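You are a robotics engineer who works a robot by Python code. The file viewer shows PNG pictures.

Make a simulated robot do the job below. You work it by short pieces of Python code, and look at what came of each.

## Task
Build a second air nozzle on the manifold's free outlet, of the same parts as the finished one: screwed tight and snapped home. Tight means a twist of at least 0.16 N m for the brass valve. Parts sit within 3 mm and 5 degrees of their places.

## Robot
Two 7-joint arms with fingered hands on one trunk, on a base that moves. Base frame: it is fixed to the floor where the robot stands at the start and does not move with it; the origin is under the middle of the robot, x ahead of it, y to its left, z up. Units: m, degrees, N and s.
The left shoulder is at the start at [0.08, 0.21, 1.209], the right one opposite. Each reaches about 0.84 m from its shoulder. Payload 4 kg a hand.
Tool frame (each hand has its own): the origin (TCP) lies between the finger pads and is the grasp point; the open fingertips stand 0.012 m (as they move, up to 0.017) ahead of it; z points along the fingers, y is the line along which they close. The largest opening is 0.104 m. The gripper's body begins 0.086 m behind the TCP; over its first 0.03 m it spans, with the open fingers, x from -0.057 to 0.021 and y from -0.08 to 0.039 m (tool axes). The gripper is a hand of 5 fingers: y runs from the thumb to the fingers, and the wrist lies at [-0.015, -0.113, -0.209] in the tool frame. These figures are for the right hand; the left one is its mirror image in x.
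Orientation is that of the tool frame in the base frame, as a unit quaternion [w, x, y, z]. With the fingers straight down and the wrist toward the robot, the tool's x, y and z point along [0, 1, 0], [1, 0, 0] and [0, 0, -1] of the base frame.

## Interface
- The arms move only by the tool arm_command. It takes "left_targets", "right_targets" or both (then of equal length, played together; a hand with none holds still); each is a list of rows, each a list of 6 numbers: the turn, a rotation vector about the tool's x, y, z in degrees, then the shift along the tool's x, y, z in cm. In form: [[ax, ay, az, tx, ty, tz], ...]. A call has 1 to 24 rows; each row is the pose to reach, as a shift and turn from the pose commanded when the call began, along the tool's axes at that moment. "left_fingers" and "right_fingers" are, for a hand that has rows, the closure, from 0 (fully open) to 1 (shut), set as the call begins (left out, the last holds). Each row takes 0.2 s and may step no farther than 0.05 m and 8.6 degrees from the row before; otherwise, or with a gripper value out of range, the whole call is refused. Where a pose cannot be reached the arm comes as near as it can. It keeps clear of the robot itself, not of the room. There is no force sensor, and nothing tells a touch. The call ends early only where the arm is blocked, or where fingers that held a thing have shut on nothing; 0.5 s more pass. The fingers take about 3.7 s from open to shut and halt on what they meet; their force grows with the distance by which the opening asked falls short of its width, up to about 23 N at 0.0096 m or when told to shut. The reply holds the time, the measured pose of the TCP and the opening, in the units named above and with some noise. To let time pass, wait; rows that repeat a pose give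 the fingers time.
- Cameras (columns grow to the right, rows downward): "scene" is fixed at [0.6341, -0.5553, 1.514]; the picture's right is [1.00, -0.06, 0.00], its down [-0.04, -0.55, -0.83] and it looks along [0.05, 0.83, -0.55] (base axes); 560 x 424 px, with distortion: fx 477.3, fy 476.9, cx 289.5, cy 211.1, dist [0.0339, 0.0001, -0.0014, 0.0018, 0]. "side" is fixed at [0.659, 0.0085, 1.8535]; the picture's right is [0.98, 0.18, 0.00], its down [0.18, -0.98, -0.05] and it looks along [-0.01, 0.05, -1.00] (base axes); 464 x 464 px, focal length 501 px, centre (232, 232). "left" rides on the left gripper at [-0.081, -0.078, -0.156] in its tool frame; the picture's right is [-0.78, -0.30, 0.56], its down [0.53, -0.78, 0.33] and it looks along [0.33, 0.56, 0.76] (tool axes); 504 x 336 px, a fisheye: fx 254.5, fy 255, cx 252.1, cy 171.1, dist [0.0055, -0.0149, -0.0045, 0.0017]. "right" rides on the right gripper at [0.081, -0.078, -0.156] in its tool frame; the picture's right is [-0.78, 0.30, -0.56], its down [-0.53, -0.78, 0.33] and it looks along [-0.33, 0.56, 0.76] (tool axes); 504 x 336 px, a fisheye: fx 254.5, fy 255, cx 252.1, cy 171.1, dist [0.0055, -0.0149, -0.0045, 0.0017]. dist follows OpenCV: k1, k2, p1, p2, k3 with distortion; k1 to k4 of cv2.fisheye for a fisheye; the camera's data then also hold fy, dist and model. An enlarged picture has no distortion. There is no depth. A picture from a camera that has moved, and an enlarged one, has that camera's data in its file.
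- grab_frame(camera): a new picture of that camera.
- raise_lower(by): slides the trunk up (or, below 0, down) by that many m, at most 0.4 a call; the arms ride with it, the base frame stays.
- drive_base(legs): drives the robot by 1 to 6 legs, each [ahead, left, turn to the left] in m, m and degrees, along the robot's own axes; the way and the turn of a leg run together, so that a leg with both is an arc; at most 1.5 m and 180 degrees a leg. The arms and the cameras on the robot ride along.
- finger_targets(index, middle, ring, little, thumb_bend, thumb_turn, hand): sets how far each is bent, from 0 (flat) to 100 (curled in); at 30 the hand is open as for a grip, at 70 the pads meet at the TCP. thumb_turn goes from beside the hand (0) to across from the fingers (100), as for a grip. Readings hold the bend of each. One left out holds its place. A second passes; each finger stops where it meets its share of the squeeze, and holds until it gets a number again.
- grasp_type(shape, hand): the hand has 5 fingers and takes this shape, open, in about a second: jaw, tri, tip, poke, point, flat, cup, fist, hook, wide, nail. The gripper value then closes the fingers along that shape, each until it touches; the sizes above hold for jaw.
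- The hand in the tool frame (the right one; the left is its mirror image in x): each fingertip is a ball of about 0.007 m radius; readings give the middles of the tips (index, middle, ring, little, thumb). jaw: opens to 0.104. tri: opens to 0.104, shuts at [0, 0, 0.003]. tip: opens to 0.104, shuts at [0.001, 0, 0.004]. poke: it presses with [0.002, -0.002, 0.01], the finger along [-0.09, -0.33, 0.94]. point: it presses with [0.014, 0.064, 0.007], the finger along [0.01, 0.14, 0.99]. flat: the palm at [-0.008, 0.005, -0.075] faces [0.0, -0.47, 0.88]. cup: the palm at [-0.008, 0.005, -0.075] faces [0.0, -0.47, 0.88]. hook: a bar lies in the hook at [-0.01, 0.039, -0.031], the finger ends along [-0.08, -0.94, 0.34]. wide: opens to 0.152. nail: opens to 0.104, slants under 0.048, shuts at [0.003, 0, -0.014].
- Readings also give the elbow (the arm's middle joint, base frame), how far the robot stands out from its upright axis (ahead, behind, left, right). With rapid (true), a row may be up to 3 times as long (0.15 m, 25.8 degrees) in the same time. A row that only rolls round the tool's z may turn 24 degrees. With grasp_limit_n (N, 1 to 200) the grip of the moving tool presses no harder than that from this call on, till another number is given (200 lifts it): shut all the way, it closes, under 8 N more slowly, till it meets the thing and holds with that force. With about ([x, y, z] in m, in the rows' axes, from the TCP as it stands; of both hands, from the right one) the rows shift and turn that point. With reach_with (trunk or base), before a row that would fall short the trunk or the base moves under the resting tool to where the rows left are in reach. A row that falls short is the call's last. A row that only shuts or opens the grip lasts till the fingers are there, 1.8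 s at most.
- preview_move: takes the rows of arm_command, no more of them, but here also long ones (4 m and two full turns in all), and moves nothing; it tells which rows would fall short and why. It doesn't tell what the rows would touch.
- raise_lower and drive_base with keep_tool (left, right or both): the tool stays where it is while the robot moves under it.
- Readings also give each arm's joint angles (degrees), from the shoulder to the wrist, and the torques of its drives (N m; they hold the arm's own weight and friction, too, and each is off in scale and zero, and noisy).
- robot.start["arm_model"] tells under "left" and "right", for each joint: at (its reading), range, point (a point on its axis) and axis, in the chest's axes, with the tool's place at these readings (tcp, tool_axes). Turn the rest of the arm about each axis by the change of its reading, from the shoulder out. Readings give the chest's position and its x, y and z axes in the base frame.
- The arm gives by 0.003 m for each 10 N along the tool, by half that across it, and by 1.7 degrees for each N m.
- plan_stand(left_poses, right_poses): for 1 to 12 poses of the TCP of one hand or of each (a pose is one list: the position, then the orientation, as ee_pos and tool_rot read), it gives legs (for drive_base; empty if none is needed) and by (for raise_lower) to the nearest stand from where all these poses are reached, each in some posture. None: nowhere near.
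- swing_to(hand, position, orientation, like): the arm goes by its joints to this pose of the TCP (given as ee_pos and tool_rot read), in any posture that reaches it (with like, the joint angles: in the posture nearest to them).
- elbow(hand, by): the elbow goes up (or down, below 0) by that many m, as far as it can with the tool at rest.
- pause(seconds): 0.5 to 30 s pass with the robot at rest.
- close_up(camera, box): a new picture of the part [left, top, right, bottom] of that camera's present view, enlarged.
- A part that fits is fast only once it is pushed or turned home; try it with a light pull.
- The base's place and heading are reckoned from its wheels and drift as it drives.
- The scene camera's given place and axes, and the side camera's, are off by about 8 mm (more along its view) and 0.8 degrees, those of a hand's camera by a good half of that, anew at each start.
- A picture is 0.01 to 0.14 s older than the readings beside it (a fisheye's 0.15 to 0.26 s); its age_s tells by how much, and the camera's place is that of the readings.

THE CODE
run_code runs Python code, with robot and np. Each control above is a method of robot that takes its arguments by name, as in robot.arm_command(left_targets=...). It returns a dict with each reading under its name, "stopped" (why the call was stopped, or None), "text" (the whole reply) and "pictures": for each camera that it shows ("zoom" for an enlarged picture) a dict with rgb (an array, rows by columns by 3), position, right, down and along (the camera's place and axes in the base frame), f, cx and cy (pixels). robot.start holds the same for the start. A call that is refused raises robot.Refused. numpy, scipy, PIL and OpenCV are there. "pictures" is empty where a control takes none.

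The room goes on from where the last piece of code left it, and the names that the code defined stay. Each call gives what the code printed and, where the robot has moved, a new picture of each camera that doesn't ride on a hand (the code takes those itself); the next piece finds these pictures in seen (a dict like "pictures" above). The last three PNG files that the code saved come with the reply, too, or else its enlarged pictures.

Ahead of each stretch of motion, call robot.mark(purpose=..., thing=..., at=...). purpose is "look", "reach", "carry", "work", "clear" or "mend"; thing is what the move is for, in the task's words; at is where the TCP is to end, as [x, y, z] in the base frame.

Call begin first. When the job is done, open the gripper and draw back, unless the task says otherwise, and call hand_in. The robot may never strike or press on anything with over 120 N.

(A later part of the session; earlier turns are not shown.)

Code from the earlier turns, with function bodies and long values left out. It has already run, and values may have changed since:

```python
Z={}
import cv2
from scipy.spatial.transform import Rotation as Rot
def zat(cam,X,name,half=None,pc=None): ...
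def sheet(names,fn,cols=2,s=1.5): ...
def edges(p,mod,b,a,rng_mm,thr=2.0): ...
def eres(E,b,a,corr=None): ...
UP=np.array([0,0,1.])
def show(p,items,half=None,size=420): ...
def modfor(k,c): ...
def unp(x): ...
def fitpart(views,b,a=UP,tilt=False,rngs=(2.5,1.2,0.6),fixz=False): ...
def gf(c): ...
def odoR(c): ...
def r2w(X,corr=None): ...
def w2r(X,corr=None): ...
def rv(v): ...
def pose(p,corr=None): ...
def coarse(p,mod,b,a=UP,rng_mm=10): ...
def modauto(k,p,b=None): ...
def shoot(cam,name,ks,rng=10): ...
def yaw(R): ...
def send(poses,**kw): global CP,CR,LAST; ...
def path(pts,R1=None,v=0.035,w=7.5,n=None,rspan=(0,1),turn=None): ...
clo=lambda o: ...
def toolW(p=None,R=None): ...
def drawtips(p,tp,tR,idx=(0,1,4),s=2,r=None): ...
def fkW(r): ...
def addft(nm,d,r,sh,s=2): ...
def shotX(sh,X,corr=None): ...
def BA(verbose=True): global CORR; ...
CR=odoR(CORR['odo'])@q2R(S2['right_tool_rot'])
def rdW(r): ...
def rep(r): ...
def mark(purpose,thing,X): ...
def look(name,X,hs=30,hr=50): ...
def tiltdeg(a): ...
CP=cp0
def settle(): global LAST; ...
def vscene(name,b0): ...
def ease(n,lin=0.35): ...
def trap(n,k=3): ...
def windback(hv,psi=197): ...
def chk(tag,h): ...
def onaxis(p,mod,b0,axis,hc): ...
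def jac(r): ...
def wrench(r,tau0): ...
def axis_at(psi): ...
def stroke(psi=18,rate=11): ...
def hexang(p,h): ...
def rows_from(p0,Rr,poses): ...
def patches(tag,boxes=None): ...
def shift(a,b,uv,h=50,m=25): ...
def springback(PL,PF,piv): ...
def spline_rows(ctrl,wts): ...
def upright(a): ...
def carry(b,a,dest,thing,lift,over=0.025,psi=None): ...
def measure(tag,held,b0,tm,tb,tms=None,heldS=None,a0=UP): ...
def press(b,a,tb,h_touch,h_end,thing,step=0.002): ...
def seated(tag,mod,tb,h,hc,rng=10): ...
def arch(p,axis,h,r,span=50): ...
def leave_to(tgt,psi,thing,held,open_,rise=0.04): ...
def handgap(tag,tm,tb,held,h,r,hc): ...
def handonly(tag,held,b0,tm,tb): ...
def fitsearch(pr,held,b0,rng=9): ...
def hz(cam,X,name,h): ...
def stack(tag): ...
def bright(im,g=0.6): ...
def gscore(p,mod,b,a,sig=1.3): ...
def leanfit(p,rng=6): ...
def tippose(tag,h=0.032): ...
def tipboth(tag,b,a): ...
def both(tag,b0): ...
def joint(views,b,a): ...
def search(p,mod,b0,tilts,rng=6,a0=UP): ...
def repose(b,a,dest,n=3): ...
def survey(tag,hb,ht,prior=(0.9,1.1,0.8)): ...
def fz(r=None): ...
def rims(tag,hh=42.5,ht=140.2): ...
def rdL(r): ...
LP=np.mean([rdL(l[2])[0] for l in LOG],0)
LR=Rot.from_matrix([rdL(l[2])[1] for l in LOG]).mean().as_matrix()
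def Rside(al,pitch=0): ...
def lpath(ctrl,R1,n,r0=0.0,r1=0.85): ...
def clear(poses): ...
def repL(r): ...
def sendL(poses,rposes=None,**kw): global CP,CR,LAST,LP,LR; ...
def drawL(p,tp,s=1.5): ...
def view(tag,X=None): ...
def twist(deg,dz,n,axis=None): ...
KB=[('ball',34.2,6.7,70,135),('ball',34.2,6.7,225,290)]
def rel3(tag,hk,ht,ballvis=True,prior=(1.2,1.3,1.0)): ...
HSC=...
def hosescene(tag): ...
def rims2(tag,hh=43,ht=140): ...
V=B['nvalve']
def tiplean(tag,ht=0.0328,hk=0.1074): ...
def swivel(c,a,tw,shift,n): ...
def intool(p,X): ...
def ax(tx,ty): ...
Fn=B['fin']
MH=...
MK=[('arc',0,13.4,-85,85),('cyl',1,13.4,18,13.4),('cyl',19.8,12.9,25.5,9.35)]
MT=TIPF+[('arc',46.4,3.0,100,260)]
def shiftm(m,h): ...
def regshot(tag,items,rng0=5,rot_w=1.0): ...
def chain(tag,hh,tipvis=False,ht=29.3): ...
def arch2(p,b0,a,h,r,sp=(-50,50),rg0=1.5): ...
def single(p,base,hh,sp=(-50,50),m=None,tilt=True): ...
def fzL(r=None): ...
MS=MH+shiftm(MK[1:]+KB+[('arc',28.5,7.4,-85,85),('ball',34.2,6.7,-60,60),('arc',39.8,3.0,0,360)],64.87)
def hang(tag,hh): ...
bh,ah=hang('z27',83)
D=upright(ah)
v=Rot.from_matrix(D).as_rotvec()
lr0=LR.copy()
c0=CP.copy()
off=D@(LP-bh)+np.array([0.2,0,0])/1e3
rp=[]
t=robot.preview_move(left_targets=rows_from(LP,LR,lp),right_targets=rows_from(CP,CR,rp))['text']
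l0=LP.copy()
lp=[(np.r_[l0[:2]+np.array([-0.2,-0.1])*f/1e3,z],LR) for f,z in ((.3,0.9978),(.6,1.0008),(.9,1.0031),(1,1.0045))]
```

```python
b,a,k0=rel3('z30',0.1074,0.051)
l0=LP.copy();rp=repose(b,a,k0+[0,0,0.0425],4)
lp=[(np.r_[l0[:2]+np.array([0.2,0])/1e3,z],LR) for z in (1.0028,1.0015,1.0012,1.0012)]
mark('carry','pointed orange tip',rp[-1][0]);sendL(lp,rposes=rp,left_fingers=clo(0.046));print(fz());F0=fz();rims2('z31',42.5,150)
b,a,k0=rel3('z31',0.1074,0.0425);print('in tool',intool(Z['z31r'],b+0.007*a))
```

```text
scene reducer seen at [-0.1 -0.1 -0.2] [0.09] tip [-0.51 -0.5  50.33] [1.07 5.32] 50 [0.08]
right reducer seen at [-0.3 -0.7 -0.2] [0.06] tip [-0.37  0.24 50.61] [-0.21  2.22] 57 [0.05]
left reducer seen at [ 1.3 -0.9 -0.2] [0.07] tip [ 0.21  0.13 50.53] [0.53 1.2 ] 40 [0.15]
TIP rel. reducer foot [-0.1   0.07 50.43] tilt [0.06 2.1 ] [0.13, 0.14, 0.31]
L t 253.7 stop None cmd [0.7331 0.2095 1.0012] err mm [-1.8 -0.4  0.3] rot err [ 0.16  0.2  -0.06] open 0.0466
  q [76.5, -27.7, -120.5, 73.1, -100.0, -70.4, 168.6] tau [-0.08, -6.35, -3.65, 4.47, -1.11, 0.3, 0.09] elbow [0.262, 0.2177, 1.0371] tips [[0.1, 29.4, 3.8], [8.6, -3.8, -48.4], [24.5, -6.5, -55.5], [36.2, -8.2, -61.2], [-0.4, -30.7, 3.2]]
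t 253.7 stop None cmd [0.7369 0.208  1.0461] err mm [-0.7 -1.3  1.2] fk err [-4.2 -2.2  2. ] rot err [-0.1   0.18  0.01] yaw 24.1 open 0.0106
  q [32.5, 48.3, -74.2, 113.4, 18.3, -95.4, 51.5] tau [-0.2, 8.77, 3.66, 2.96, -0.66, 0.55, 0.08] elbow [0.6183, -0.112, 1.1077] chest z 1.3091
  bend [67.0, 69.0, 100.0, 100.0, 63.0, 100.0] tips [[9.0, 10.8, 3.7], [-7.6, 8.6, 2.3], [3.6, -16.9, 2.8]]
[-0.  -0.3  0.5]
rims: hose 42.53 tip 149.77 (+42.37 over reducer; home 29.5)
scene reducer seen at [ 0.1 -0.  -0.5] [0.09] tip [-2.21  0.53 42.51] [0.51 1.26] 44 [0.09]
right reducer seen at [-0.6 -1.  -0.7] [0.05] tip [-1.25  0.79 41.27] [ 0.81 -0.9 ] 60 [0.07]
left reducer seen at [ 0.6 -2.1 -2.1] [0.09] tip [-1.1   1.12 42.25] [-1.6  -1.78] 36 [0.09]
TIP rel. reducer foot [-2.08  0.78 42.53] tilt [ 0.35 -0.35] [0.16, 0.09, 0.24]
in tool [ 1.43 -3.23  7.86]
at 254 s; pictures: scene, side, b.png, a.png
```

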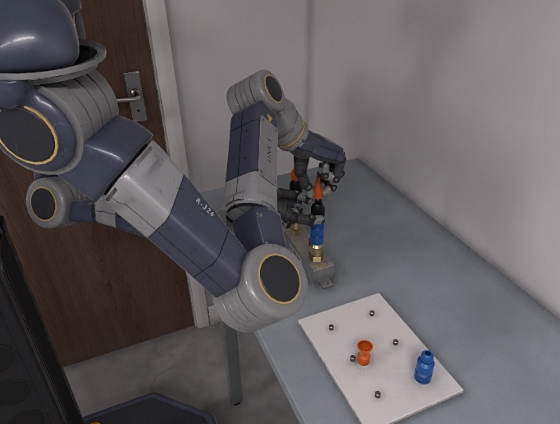

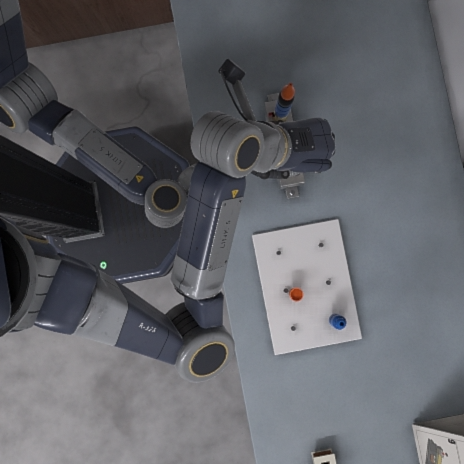

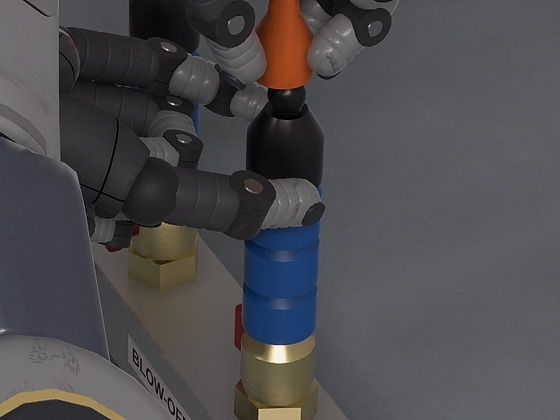

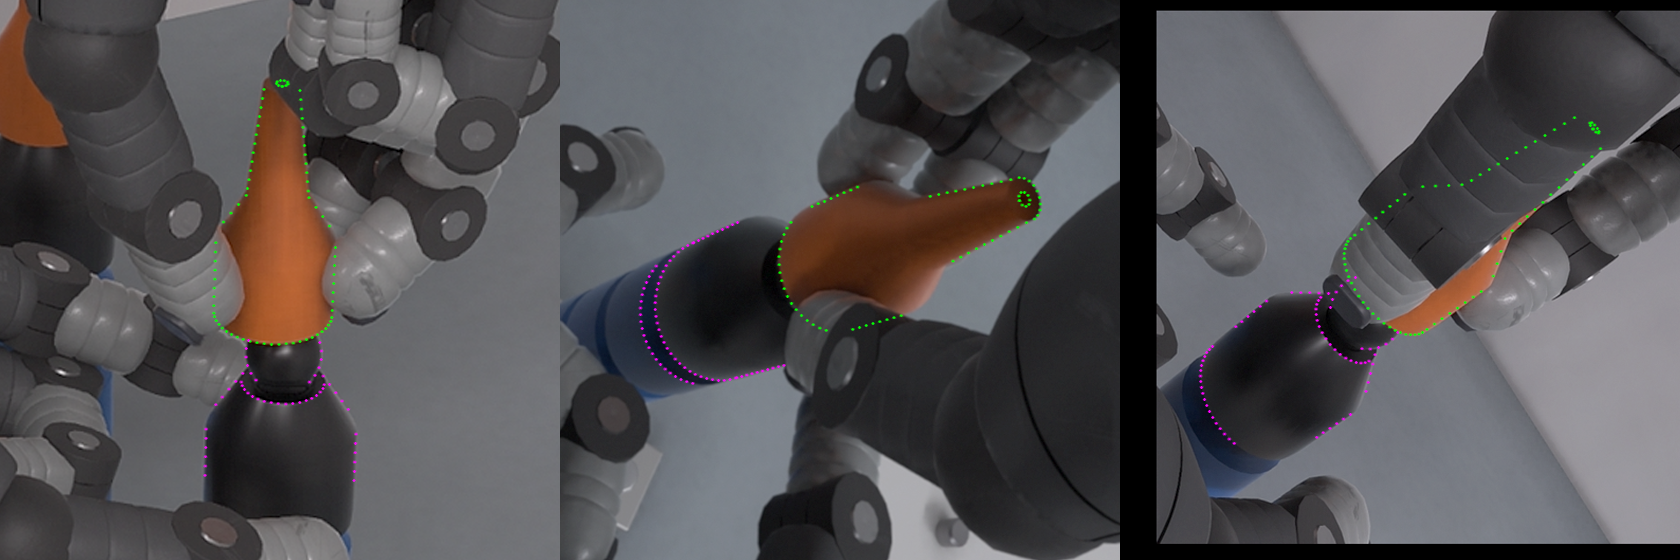

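```python
p0=CP.copy()
ps=[(p0+np.array(d)/1e3,CR) for d in ((1.3,-0.6,-1.0),(1.8,-0.85,-2.4),(1.8,-0.85,-4.2))]
mark('carry','pointed orange tip',ps[-1][0]);send(ps);print(fz())
b,a,k0=rel3('z32',0.1074,0.0383,ballvis=False);print('in tool',intool(Z['z32r'],b+0.007*a))
```

```text
t 254.7 stop None cmd [0.7387 0.2072 1.0419] err mm [0.4 0.6 1.4] fk err [-3.3 -1.4  2.4] rot err [-0.1   0.18  0.1 ] yaw 24.1 open 0.0106
  q [32.9, 47.9, -74.5, 112.8, 18.0, -94.5, 51.1] tau [-0.14, 8.25, 3.44, 2.54, -0.74, 0.7, 0.06] elbow [0.6203, -0.1119, 1.1027] chest z 1.3091
  bend [67.0, 69.0, 100.0, 100.0, 62.0, 100.0] tips [[9.0, 10.8, 3.7], [-7.6, 8.6, 2.3], [0.9, -16.9, 3.0]]
[ 1.3  0.7 -1.2]
scene reducer seen at [ 0.1 -0.3 -0.2] [0.07] tip [ 0.46 -0.1  38.96] [1.67 3.01] 44 [0.11]
right reducer seen at [-1.9 -1.6 -1.7] [0.05] tip [ 0.92  0.04 39.9 ] [ 0.82 -0.36] 59 [0.05]
left reducer seen at [ 0.3 -1.9 -2.4] [0.11] tip [ 1.53  0.53 40.21] [-0.5  -1.83] 38 [0.1]
TIP rel. reducer foot [ 0.7  -0.03 39.92] tilt [ 1.03 -0.36] [0.33, 0.09, 0.34]
in tool [ 1.59 -3.33  7.34]
at 255 s; pictures: scene, side, a.png
```

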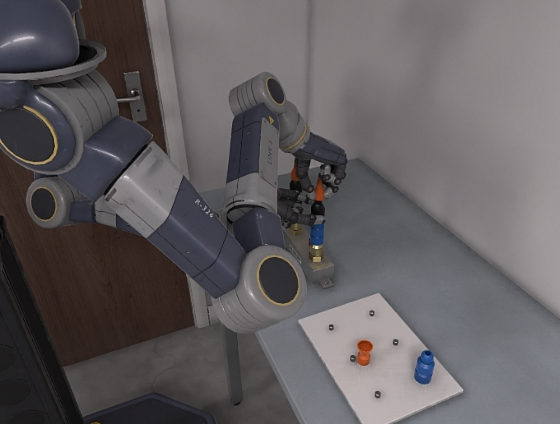

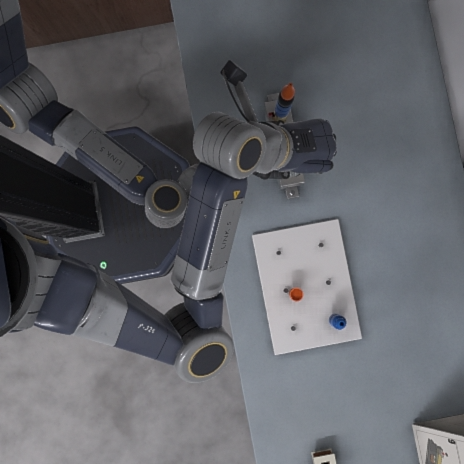

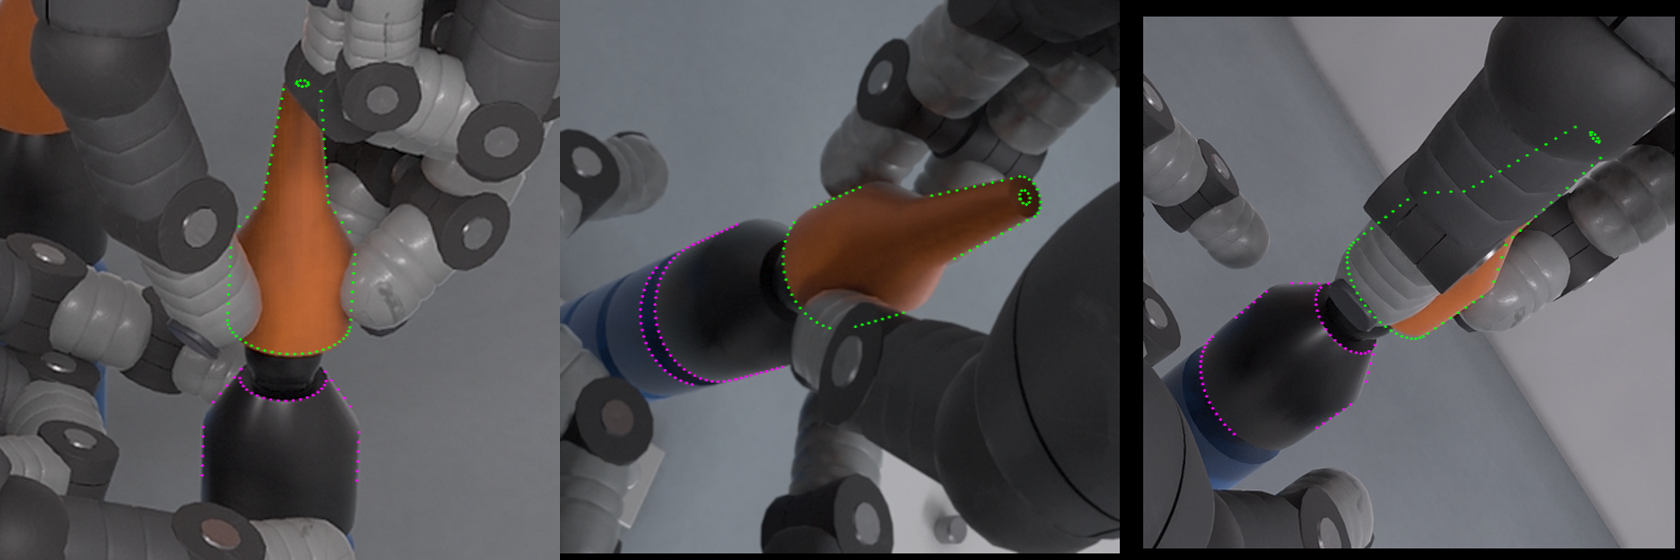

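```python
bb=k0+np.array([0.6,-0.05,38.5])/1e3
ps=repose(bb,ax(1.1,-0.3),k0+[0,0,0.0372],1);p0,R0_=ps[-1]
ps+=[(p0+[0,0,-d/1e3],R0_) for d in (1.5,3.0,4.5,5.7)]
mark('work','pointed orange tip',ps[-1][0]);send(ps);print(fz()-F0)
h,ht=rims2('z33',42.5,140)
b,a,k0=rel3('z33',0.1074,(ht-107.4)/1e3,ballvis=False);print('in tool',intool(Z['z33r'],b+0.007*a))
```

```text
t 255.9 stop None cmd [0.7379 0.2073 1.0349] err mm [-0.1 -0.1  3.3] fk err [-2.7 -0.6  6. ] rot err [ 0.4  -0.09  0.21] yaw 24.3 open 0.0112
  q [33.7, 46.9, -76.3, 113.2, 15.6, -93.4, 51.4] tau [0.55, 7.06, 2.53, 1.05, -0.43, 0.23, -0.05] elbow [0.6163, -0.1146, 1.1022] chest z 1.3101
  bend [67.0, 69.0, 100.0, 100.0, 62.0, 100.0] tips [[8.9, 10.4, 4.0], [-9.3, 9.1, 2.7], [-1.1, -16.3, 2.9]]
[ 2.2  0.6 -6.8]
rims: hose 42.49 tip 141.66 (+34.30 over reducer; home 29.5)
scene reducer seen at [ 0.3  0.  -0.5] [0.09] tip [-0.52 -1.03 34.59] [1.76 5.39] 45 [0.09]
right reducer seen at [-1.3 -0.2 -1.4] [0.04] tip [ 0.26  0.08 34.74] [ 0.47 -0.84] 61 [0.06]
left reducer seen at [ 0.6 -1.8 -2.4] [0.08] tip [ 1.41  0.71 34.26] [-10.43  -8.33] 36 [0.12]
TIP rel. reducer foot [-0.21 -0.14 34.9 ] tilt [ 0.84 -0.46] [0.2, 0.1, 0.34]
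in tool [ 0.21 -3.46  7.6 ]
at 256 s; pictures: scene, side, b.png, a.png
```

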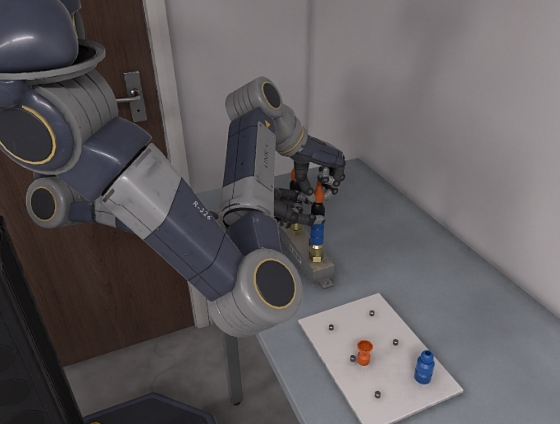

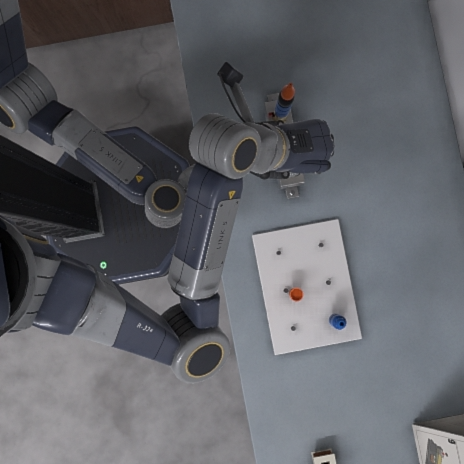

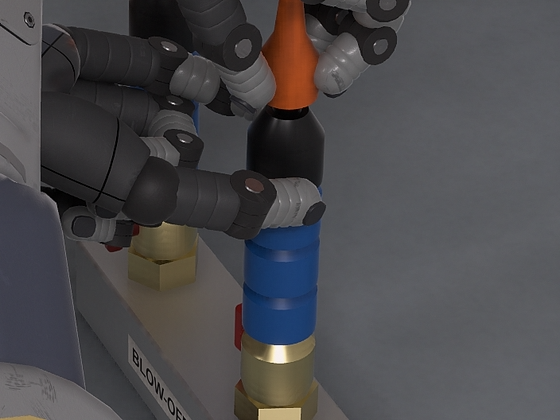

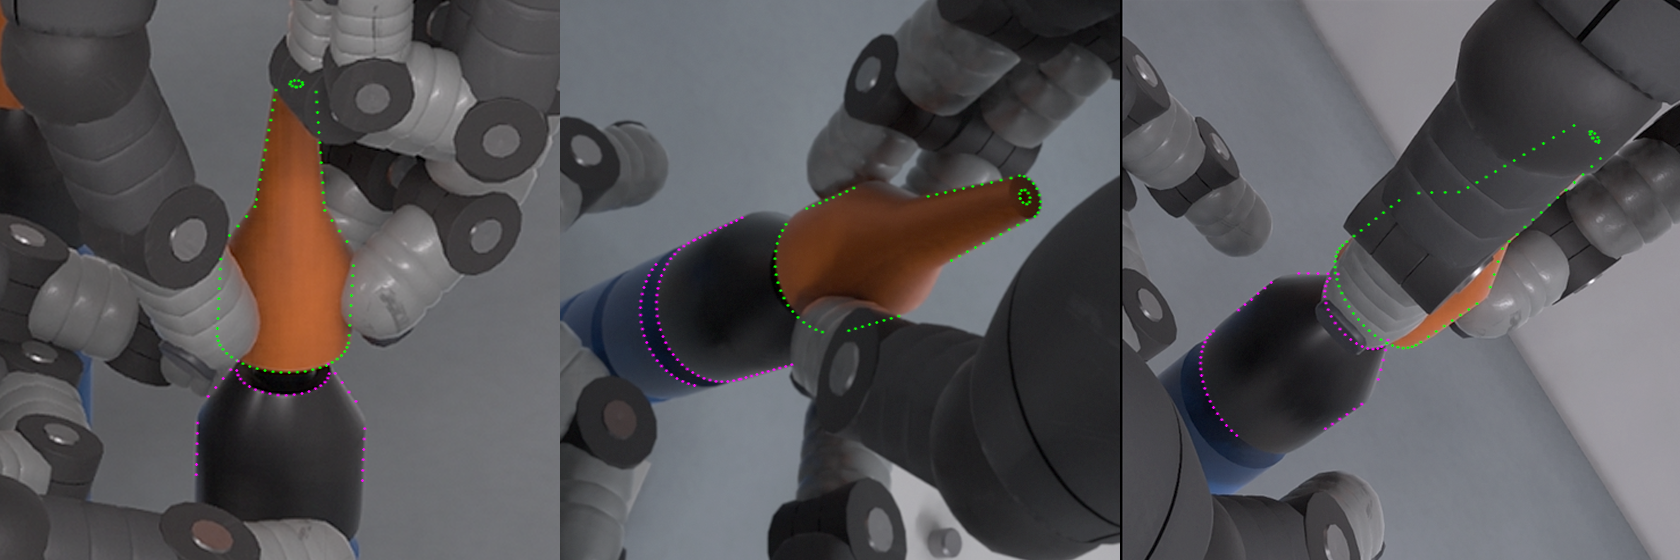

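```python
p0=CP.copy()
ps=[(p0+np.array(d)/1e3,CR) for d in ((-0.6,-0.3,-1.2),(-0.9,-0.5,-2.6),(-1.1,-0.6,-4.0),(-1.2,-0.7,-5.2),(-1.3,-0.7,-6.2))]
mark('work','pointed orange tip',ps[-1][0]);send(ps);print(fz()-F0)
h,ht=rims2('z34',42.5,138)
b,a,k0=rel3('z34',0.1074,(ht-107.4)/1e3,ballvis=False);print('in tool',intool(Z['z34r'],b+0.007*a))
```

```text
t 257.3 stop None cmd [0.7366 0.2066 1.0287] err mm [-0.1 -0.1  7.3] fk err [-2.1 -0.   8.6] rot err [ 0.37 -0.34  0.11] yaw 24.2 open 0.0117
  q [34.3, 46.1, -77.1, 113.3, 14.6, -92.7, 51.4] tau [-0.31, 5.49, 0.97, 0.4, 0.3, -0.69, -0.04] elbow [0.6091, -0.1148, 1.0976] chest z 1.3101
  bend [67.0, 69.0, 100.0, 100.0, 62.0, 100.0] tips [[7.3, 11.0, 4.0], [-9.6, 10.4, 3.0], [-1.5, -16.3, 1.6]]
[ -0.5  -1.4 -10.6]
rims: hose 42.48 tip 139.18 (+31.83 over reducer; home 29.5)
scene reducer seen at [ 0.  -0.2 -0.5] [0.1] tip [-0.59 -0.92 32.45] [1.25 3.18] 48 [0.09]
right reducer seen at [-1.4 -2.  -1.1] [0.05] tip [ 0.12 -0.   32.35] [ 0.29 -1.7 ] 62 [0.05]
left reducer seen at [-0.6 -2.8 -4.8] [0.15] tip [ 1.66  0.84 34.4 ] [ 1.26 -1.2 ] 37 [0.11]
TIP rel. reducer foot [-0.1   0.   32.91] tilt [ 0.04 -1.58] [0.19, 0.1, 1.01]
in tool [ 0.32 -2.96  5.89]
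at 257 s; pictures: scene, side, b.png, a.png
```

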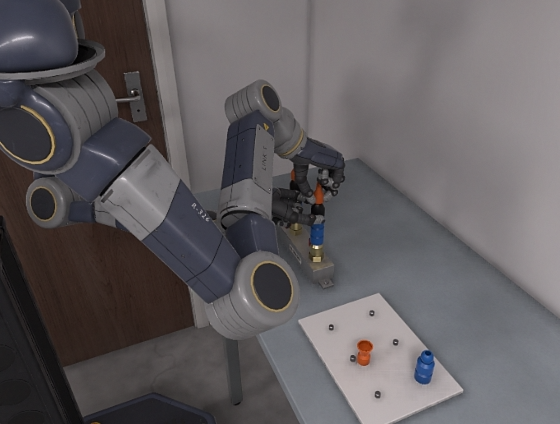

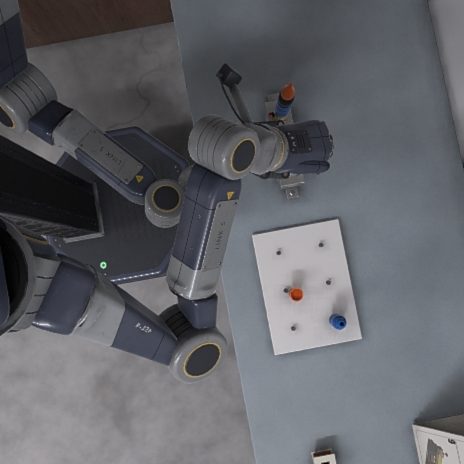

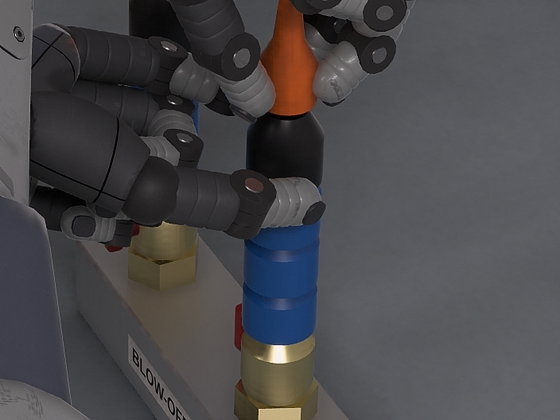

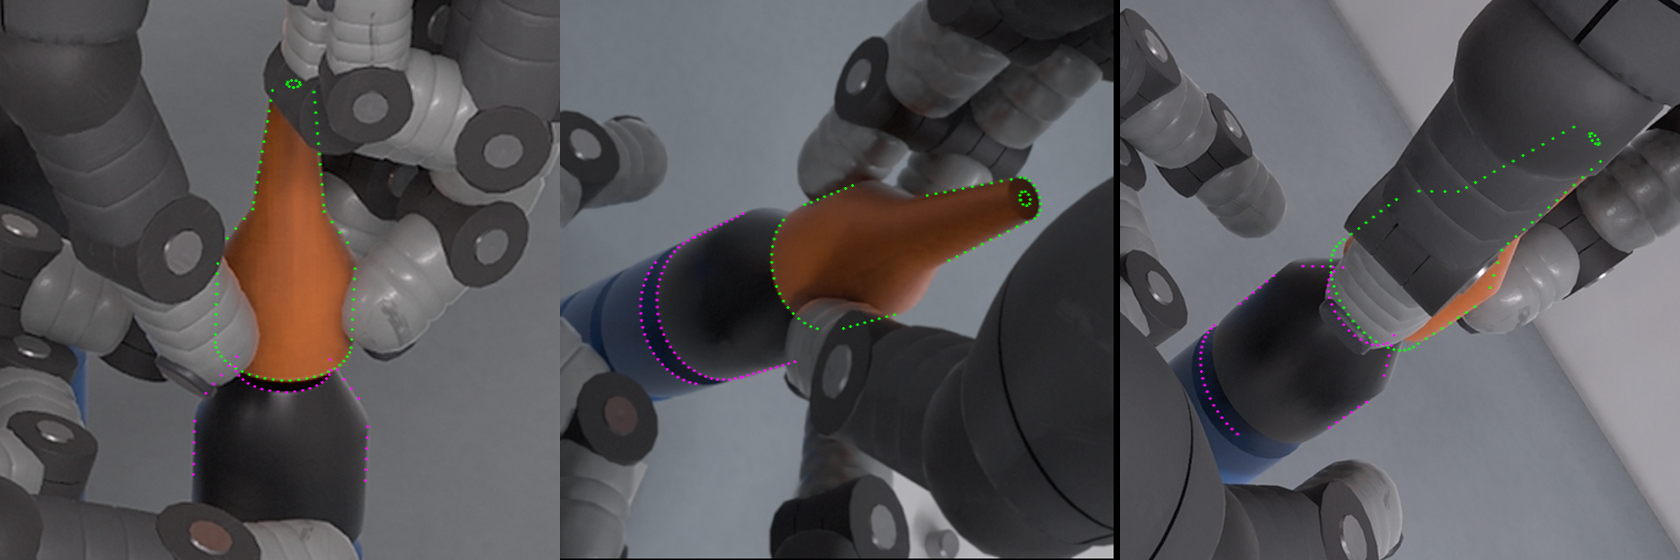

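```python
cb=k0+[0,0,0.0342];v=Rot.from_matrix(upright(ax(0,-1.3))).as_rotvec();c0=CP.copy();r0=CR.copy();ps=[]
cb=cb-[0,0,0.006]
for f,dx,dy,dz in ((.6,0.1,.3,0.8),(1,0.1,.5,1.9),(1,0.1,.5,3.0),(1,0,.5,4.0)):
    D=rv(v*f);ps.append((cb+D@(c0-cb)+np.array([dx,dy,-dz])/1e3,D@r0))
mark('work','pointed orange tip',ps[-1][0]);send(ps);print(fz()-F0)
h,ht=rims2('z35',42.5,137)
b,a,k0=rel3('z35',0.1074,(ht-107.4)/1e3,ballvis=False);print('in tool',intool(Z['z35r'],b+0.007*a))
```

```text
t 258.3 stop None cmd [0.7366 0.2073 1.0248] err mm [1.  0.4 6.7] fk err [-2.5 -0.1  8.9] rot err [ 0.5  -0.26  0.07] yaw 24.2 open 0.0117
  q [33.4, 46.3, -77.4, 112.5, 14.2, -93.2, 51.4] tau [-0.14, 4.96, 0.81, 0.24, 0.58, -0.5, -0.08] elbow [0.6144, -0.1127, 1.1002] chest z 1.3101
  bend [67.0, 69.0, 100.0, 100.0, 62.0, 100.0] tips [[7.3, 11.0, 4.0], [-9.6, 10.4, 3.0], [-1.5, -16.3, 1.6]]
[ -0.6  -0.5 -11.8]
rims: hose 42.48 tip 135.68 (+28.33 over reducer; home 29.5)
scene reducer seen at [-0.1 -0.7 -1.8] [0.13] tip [-0.31  0.1  29.61] [1.27 5.79] 44 [0.11]
right reducer seen at [-0.6  0.  -0.6] [0.05] tip [ 0.35 -0.49 28.31] [-0.65  1.51] 61 [0.05]
left reducer seen at [-0.3 -0.8 -2.4] [0.11] tip [ 0.77 -0.12 28.76] [1.48 2.02] 34 [0.09]
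TIP rel. reducer foot [-0.17 -0.29 29.77] tilt [0.06 1.27] [0.41, 0.26, 0.32]
in tool [ 0.75 -3.35  3.93]
at 258 s; pictures: scene, side, b.png, a.png
```

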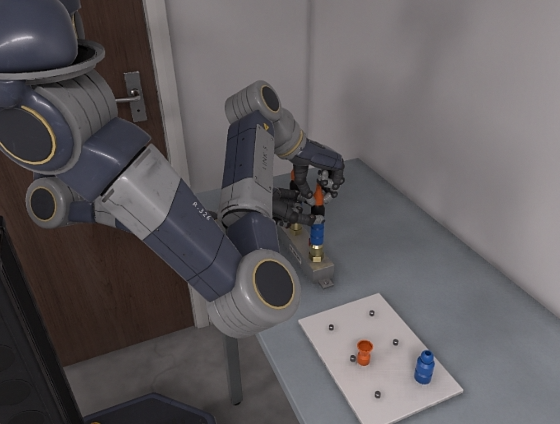

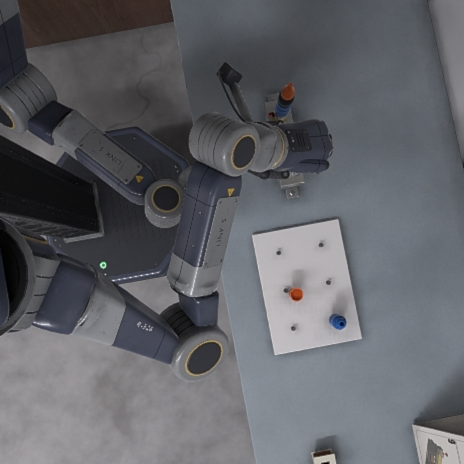

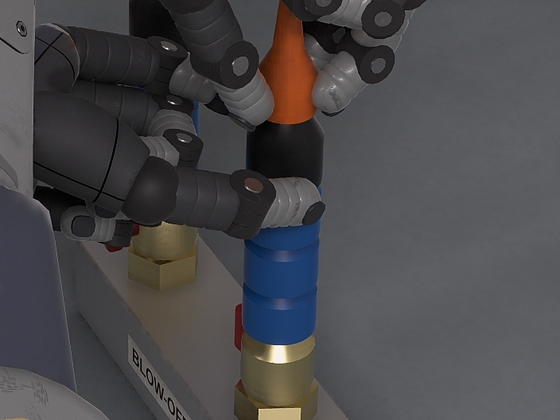

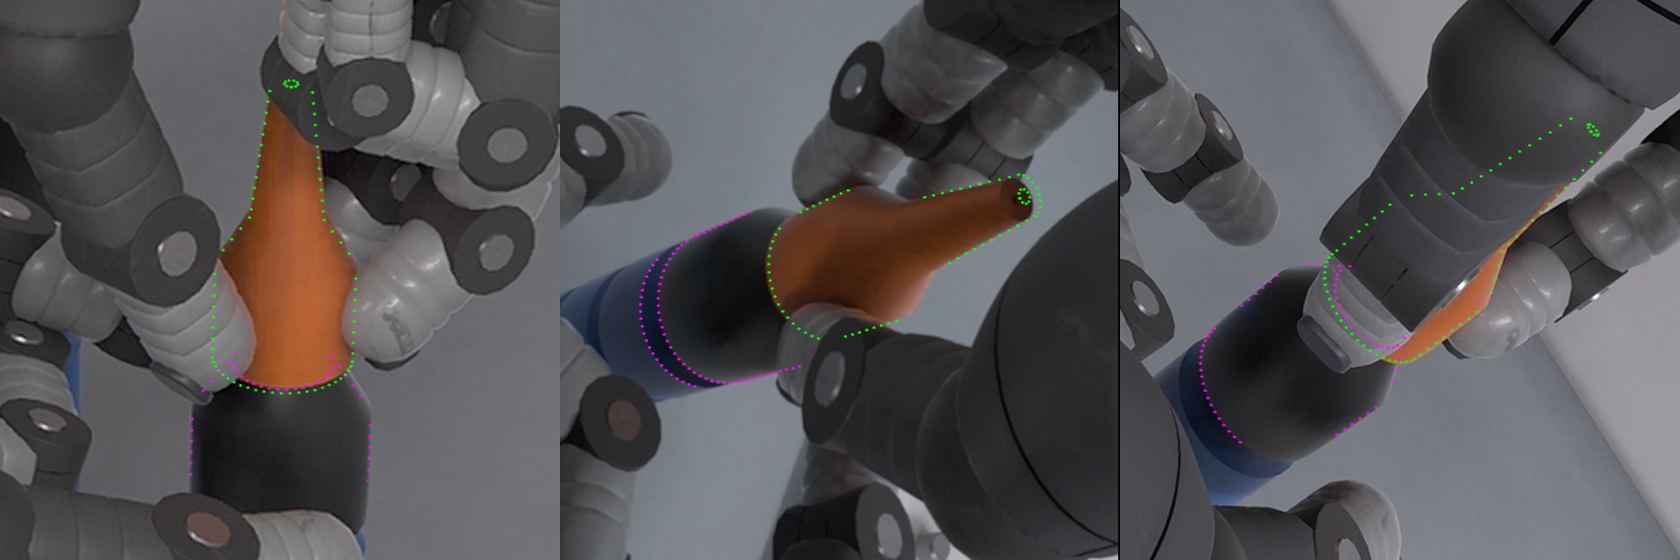

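```python
p0=CP.copy();zt=V[2]+0.1610
mark('clear','pointed orange tip',np.r_[p0[:2],zt])
ps=[(p0+np.array(d)/1e3,CR) for d in ((0.3,0.1,2.8),(0.5,0.2,4.8),(0.5,0.2,5.6),(0.3,0.2,7.5),(-0.2,0.2,13),(-0.5,0.2,18.5),(-0.6,0.2,(zt-p0[2])*1e3))]
send(ps,right_fingers=clo(0.031));print(fz()-F0)
h,ht=rims2('z36',42.5,137)
b,a,k0=rel3('z36',0.1074,(ht-107.4)/1e3,ballvis=False);print('in tool',intool(Z['z36r'],b+0.022*a))
```

```text
t 260.0 stop None cmd [0.736  0.2075 1.0454] err mm [-0.4  0.6  2.3] fk err [-1.1 -0.7  4.3] rot err [-0.05 -0.04  0.14] yaw 24.3 open 0.0318
  q [31.2, 49.3, -74.9, 113.2, 17.1, -96.6, 51.9] tau [-0.56, 8.98, 3.97, 3.02, -0.68, 0.55, 0.0] elbow [0.6249, -0.1071, 1.1071] chest z 1.3094
  bend [58.0, 58.0, 95.0, 96.0, 57.0, 100.0] tips [[8.4, 23.1, 3.9], [-9.0, 21.5, 4.2], [-0.1, -22.9, 2.9]]
[-0.3 -0.3  0.8]
rims: hose 42.53 tip 135.79 (+28.39 over reducer; home 29.5)
scene reducer seen at [-0.  -0.5 -1.8] [0.08] tip [ 0.17  0.65 30.05] [-0.2  0.8] 80 [0.07]
right reducer seen at [-0.1 -0.3 -0. ] [0.05] tip [ 0.1  -0.08 28.28] [0.22 1.01] 73 [0.05]
left reducer seen at [-0.1 -1.7 -3.3] [0.15] tip [ 2.04  0.57 30.29] [-4.81 -0.08] 43 [0.09]
TIP rel. reducer foot [ 0.21 -0.06 30.26] tilt [-0.63  1.48] [0.12, 0.36, 0.37]
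in tool [ 0.78 -1.39  4.18]
at 260 s; pictures: scene, side, b.png, a.png
```

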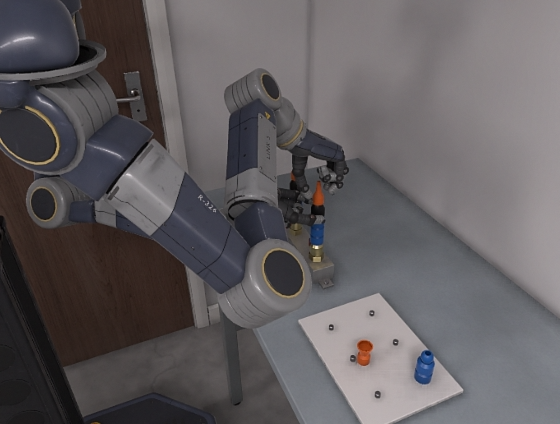

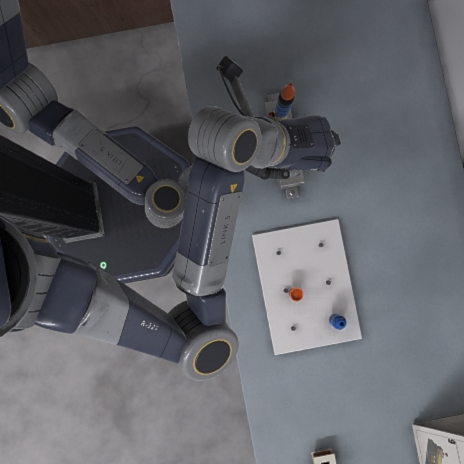

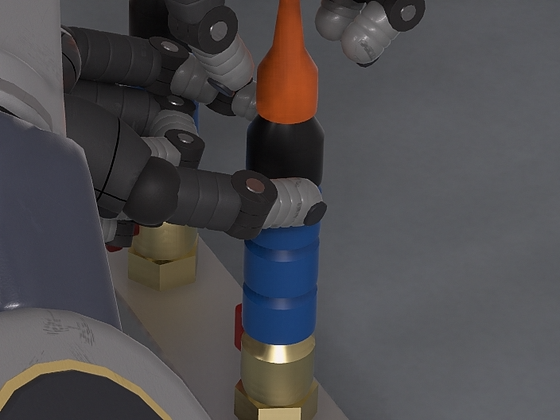

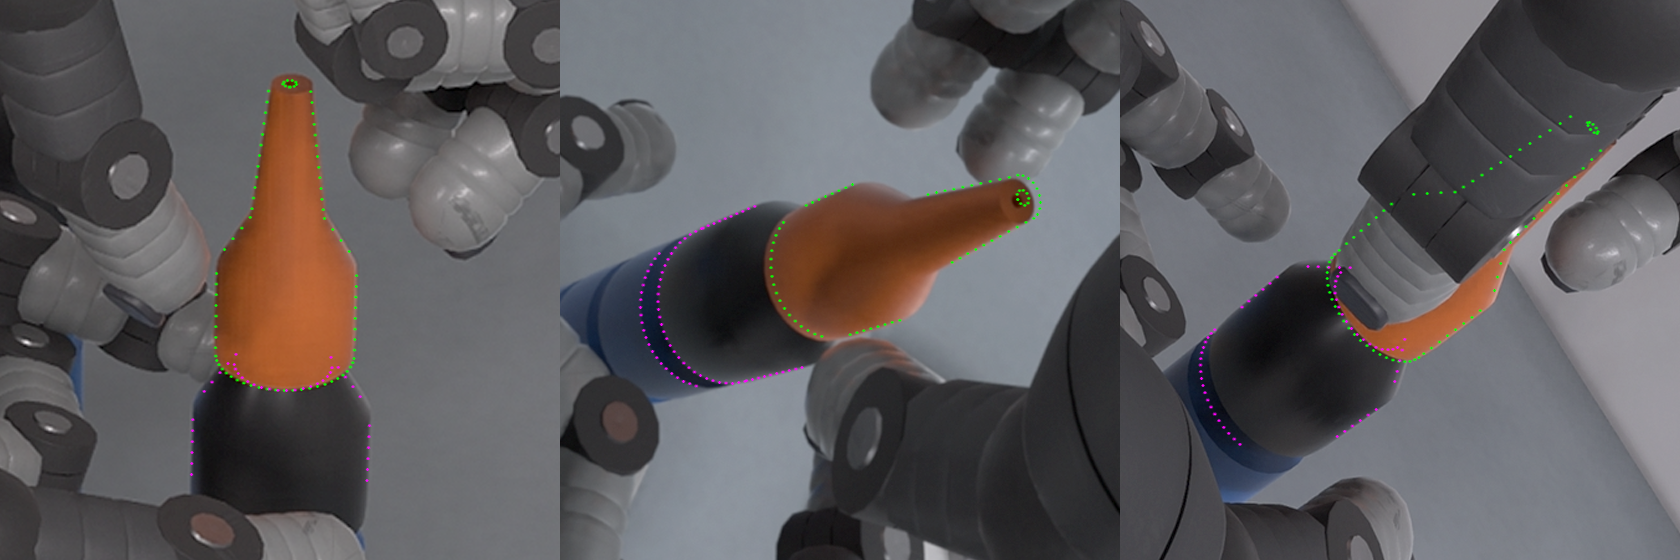

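```python
def tipfine(tag,ht=135.8):
    sB,_=zat('scene',V+[0,0,0.145],tag+'sB',22);rB=hz('right',V+[0,0,0.135],tag+'rB',62)
    m=shiftm(MH[2:4]+MH[5:7]+MH[8:],42.5)+shiftm(MK[:2],107.4)
    regshot(tag+'R',[(rB,m,V)],rng0=3,rot_w=3)
    vs=[]
    for p in(sB,rB):
        n,b1,a1,e1=search(p,MT,V+[0,0,ht/1e3],(-1,0,1),2);vs.append((p,MT,b1,a1));print(p['cam'],((b1-V)*1e3).round(2),tiltdeg(a1),n,e1)
    b,a,e=joint(vs,V+[0,0,ht/1e3],UP);print('TIP',((b-V)*1e3).round(2),tiltdeg(a),e,'top',((b+a*0.0464-V)*1e3).round(2))
    print('scene: foot',arch2(sB,V,UP,ht,10.45),'top',arch2(sB,V,UP,ht+46.4,1.0,(0,360),1.0),'right: hose top',arch2(rB,V,UP,101,13.4),'reducer',arch2(rB,V,UP,107.4,13.4),'tip',arch2(rB,V,UP,ht,10.45))
    sheet([bright(show(v[0],[(MT,b,a),(shiftm(MK,107.4),V,UP)],size=640),.75) for v in vs],'a.png',2,1);return b,a
b,a=tipfine('z36')
```

```text
shot z36R [ 0.07  0.13 -0.2   0.12 -0.16 -0.  ] [0.07]
scene [  0.06  -0.81 136.13] [-0.23  0.72] 92 [0.04]
right [ -0.15  -0.07 135.97] [-0.24  1.07] 86 [0.05]
TIP [  0.11  -0.19 135.65] [-0.14  1.04] [0.05, 0.06] top [ -0.     0.65 182.04]
scene: foot 135.71 top 182.39 right: hose top 101.14 reducer 107.33 tip 135.68
at 260 s; pictures: a.png
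```

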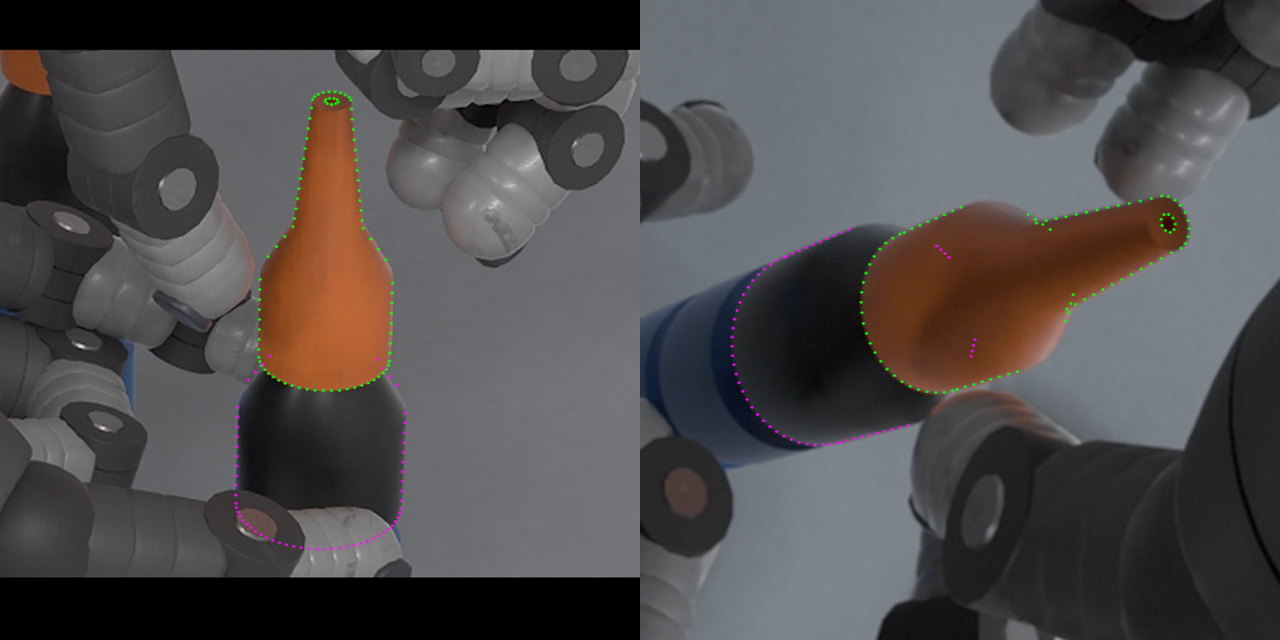

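```python
def hosefit(p,r=13.4,lo=39,hi=50,m=HSC):
    if 'gx' not in p:
        sm=cv2.GaussianBlur(np.sqrt(p['rgb'].astype(np.float32)*128),(0,0),1.0)
    mm=[('arc',0,r,-45,45)];sc=[]
    for h in np.arange(lo,hi,0.1):
        uv,n=gscore(p,mm,V+[0,0,h/1e3],UP);G=uv[None].astype(np.float32);f=lambda I:cv2.remap(I,G[...,0],G[...,1],cv2.INTER_LINEAR)[0]
        sc.append((np.linalg.norm(f(p['gx'])*n[:,:1]+f(p['gy'])*n[:,1:],axis=1).mean(),h))
    h=arch(p,V,max(sc)[1],r);b_,a_,e=fitpart([(p,m)],V+[0,0,h/1e3],tilt=True,fixz=True,rngs=(2,1,.5))
    return 'h %.2f score %.0f x %.2f tilt %s valve top %.2f'%(h,max(sc)[0],(b_-V)[0]*1e3,tiltdeg(a_),arch(p,V,34.3,13.4))
for k in ['s1','s1s','s2','s2s','s3','s3s','k1s','k2s','j2','t1s','t2s','st2','t3s','t4s','t5w','t6w']+['u%ds1'%i for i in range(1,12)]+['w1','w2','w3','w4','y1h','y2h','y3h','z3','z4','z5','z6','z8','z9','z10','z11','z15','z16','z17','z19','z20','z22','z23','z24','z25','z26','z28','z29','z36']:
    try:print(k,hosefit(Z[k]))
    except Exception as e:print(k,'-',str(e)[:40])
for k in('k1s','k2s','j2'):
    try:print(k,'reducer',hosefit(Z[k],13.4,104,112,MK))
    except Exception as e:print(k,'-',str(e)[:40])
```

```text
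s1 h 43.36 score 204 x -0.33 tilt [ 0.06 -0.79] valve top 34.30
s1s h 43.30 score 200 x -0.40 tilt [ 0.06 -0.81] valve top 34.26
s2 h 42.43 score 210 x 0.02 tilt [ 0.07 -0.54] valve top 34.26
s2s h 42.42 score 211 x -0.03 tilt [ 0.04 -0.54] valve top 34.26
s3 h 42.45 score 210 x -0.01 tilt [ 0.03 -0.57] valve top 34.27
s3s h 42.42 score 211 x -0.06 tilt [-0.01 -0.6 ] valve top 34.24
k1s h 43.40 score 6 x 0.83 tilt [1.04 1.15] valve top 34.30
k2s h 46.33 score 12 x -1.71 tilt [-0.24 -6.61] valve top 34.30
j2 h 49.90 score 0 x -2.48 tilt [ 7.36 64.78] valve top 34.30
t1s h 49.90 score 0 x 3.25 tilt [ -1.69 -28.02] valve top 34.30
t2s h 49.90 score 0 x -2.29 tilt [2.1  1.39] valve top 34.30
st2 h 38.43 score 42 x 0.20 tilt [-1.85 -0.41] valve top 38.29
t3s h 49.90 score 0 x -0.12 tilt [-2.04 -6.44] valve top 34.30
t4s h 49.90 score 0 x -2.87 tilt [7.85 6.07] valve top 34.30
t5w h 41.20 score 139 x -0.28 tilt [ 0.07 -0.48] valve top 34.30
t6w h 44.14 score 114 x -2.69 tilt [ 1.02 -2.97] valve top 34.29
u1s1 h 44.17 score 122 x -2.64 tilt [ 1.02 -2.8 ] valve top 34.19
u2s1 h 44.15 score 122 x -1.70 tilt [ 0.73 -0.68] valve top 34.19
u3s1 h 44.58 score 172 x 0.37 tilt [-0.71 -0.06] valve top 34.20
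u4s1 h 43.82 score 202 x -0.32 tilt [ 0.91 -1.79] valve top 34.19
u5s1 h 43.63 score 202 x -0.30 tilt [ 0.29 -0.88] valve top 34.20
u6s1 h 42.39 score 206 x 0.01 tilt [ 0.   -0.41] valve top 34.20
u7s1 h 42.40 score 207 x 0.02 tilt [ 0.1  -0.51] valve top 34.19
u8s1 h 44.25 score 179 x 0.43 tilt [ 0.45 -0.39] valve top 34.20
u9s1 h 42.36 score 207 x 0.02 tilt [ 0.02 -0.58] valve top 34.16
u10s1 h 44.49 score 177 x -0.21 tilt [-0.12 -0.88] valve top 34.20
u11s1 h 43.86 score 164 x -0.25 tilt [ 0.09 -0.57] valve top 34.18
w1 h 44.53 score 177 x -0.14 tilt [-0.15 -1.04] valve top 34.40
w2 h 44.02 score 201 x -0.25 tilt [ 0.04 -0.64] valve top 34.40
w3 h 45.63 score 116 x 0.56 tilt [-0.99 -0.21] valve top 34.37
w4 h 43.74 score 172 x 0.14 tilt [-0.35 -0.64] valve top 34.40
y1h h 43.66 score 173 x 0.12 tilt [-0.36 -0.61] valve top 34.33
y2h h 45.22 score 121 x 0.14 tilt [0.   0.47] valve top 34.36
y3h h 43.53 score 172 x 0.18 tilt [-0.07 -0.54] valve top 34.38
z3 h 43.24 score 167 x 0.26 tilt [ 0.23 -0.4 ] valve top 34.38
z4 h 42.45 score 172 x -0.04 tilt [ 0.19 -0.6 ] valve top 34.31
z5 h 42.55 score 170 x -0.02 tilt [-0.03 -0.49] valve top 34.36
z6 h 42.53 score 169 x -0.06 tilt [-0.11 -0.52] valve top 34.36
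z8 h 42.52 score 174 x -0.07 tilt [-0.17 -0.52] valve top 34.35
z9 h 41.58 score 163 x -0.54 tilt [-1.99 -0.77] valve top 34.36
z10 h 43.12 score 170 x -0.50 tilt [-0.43 -1.63] valve top 34.33
z11 h 44.35 score 165 x 0.57 tilt [-2.18 -1.73] valve top 34.34
z15 h 44.78 score 146 x -0.21 tilt [ 0.51 -0.61] valve top 34.33
z16 h 42.45 score 172 x -0.02 tilt [-0.01 -0.76] valve top 34.28
z17 h 41.14 score 177 x 0.04 tilt [-1.11 -0.29] valve top 34.33
z19 h 42.50 score 172 x -0.04 tilt [-0.15 -0.5 ] valve top 34.33
z20 h 43.87 score 165 x -0.51 tilt [-0.29 -0.11] valve top 34.33
z22 h 43.92 score 168 x 0.42 tilt [-0.32 -0.94] valve top 34.36
z23 h 42.48 score 174 x -0.01 tilt [-0.02 -0.72] valve top 34.31
z24 h 42.47 score 173 x -0.01 tilt [ 0.04 -0.67] valve top 34.31
z25 h 42.52 score 172 x -0.01 tilt [-0.  -0.5] valve top 34.34
z26 h 44.87 score 142 x -0.07 tilt [ 0.15 -1.25] valve top 34.37
z28 h 42.55 score 174 x -0.02 tilt [-0.07 -0.47] valve top 34.35
z29 h 42.54 score 174 x -0.03 tilt [-0.14 -0.5 ] valve top 34.36
z36 h 42.53 score 172 x -0.03 tilt [-0.01 -0.47] valve top 34.36
k1s reducer h 107.00 score 1 x -3.24 tilt [7.34 7.25] valve top 34.30
k2s reducer h 110.60 score 1 x -2.39 tilt [13.2 -4.5] valve top 34.30
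j2 reducer h 107.40 score 128 x 0.07 tilt [-0.04 -1.34] valve top 34.30
at 260 s; pictures: none, as the robot has not moved
```

```python
c0=CP.copy();c1=np.r_[c0[:2]+np.array([0.6,0.4])/1e3,V[2]+0.1490];l0=LP.copy()
rp=[(c0+(c1-c0)*f,CR) for f in ease(5)]+[(c1,CR)]*3
lp=[(np.r_[0.7332,0.2095,z],LR) for z in (1.0030,1.0040,1.0040,1.0040,1.0036,1.0024,1.0008,0.9995)]
mark('mend','pointed orange tip',c1);sendL(lp,rposes=rp,left_fingers=1.0);print('left F',fzL(),'right F',fz()-F0)
h,ht=rims2('z37',42.5,137);print(hosefit(Z['z37']))
b,a=tipfine('z37');print('in tool',intool(Z['z37rB'],b+0.007*a))
```

```text
L t 262.1 stop None cmd [0.7332 0.2095 0.9995] err mm [-2.2 -0.9  1.9] rot err [ 0.07  0.2  -0.13] open 0.02
  q [76.4, -27.6, -120.4, 73.1, -100.0, -70.3, 168.8] tau [0.3, -5.51, -2.23, 3.54, -0.34, 0.0, -0.03] elbow [0.2606, 0.2194, 1.0405] tips [[-1.1, 15.2, 4.2], [8.1, -4.1, -54.2], [24.8, -7.4, -60.8], [36.3, -7.0, -66.8], [-0.9, -18.9, 3.3]]
t 262.1 stop None cmd [0.7366 0.2079 1.0334] err mm [ 0.  -0.9  1.6] fk err [-1.5 -1.9  2. ] rot err [-0.04 -0.04  0.05] yaw 24.2 open 0.0318
  q [32.7, 47.3, -77.0, 112.5, 15.2, -94.4, 51.7] tau [-0.23, 8.27, 3.36, 3.2, -0.7, 0.57, 0.05] elbow [0.6194, -0.1111, 1.1032] chest z 1.3094
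  bend [58.0, 58.0, 95.0, 96.0, 57.0, 100.0] tips [[8.4, 23.1, 3.9], [-9.0, 21.5, 4.2], [-0.1, -22.9, 2.9]]
left F (array([ 0.3,  0.8, -4.4]), array([-2.7, -0.9,  3. ])) right F [-0.2  0.   0.1]
rims: hose 42.48 tip 135.69 (+28.34 over reducer; home 29.5)
h 42.48 score 171 x -0.02 tilt [-0.03 -0.61] valve top 34.34
shot z37R [-2.23  1.32  4.14  0.26 -0.8  -0.01] [0.14]
scene [ -0.03  -0.52 135.8 ] [0.04 0.95] 81 [0.07]
right [ -0.33  -0.2  136.19] [ 1.09 -0.14] 87 [0.08]
TIP [ -0.09  -0.36 136.06] [0.25 0.21] [0.11, 0.15] top [  0.11  -0.19 182.46]
scene: foot 135.58 top 182.29 right: hose top 101.18 reducer 107.35 tip 136.07
in tool [-1.17 -0.94 12.18]
at 262 s; pictures: scene, side, b.png, a.png
```

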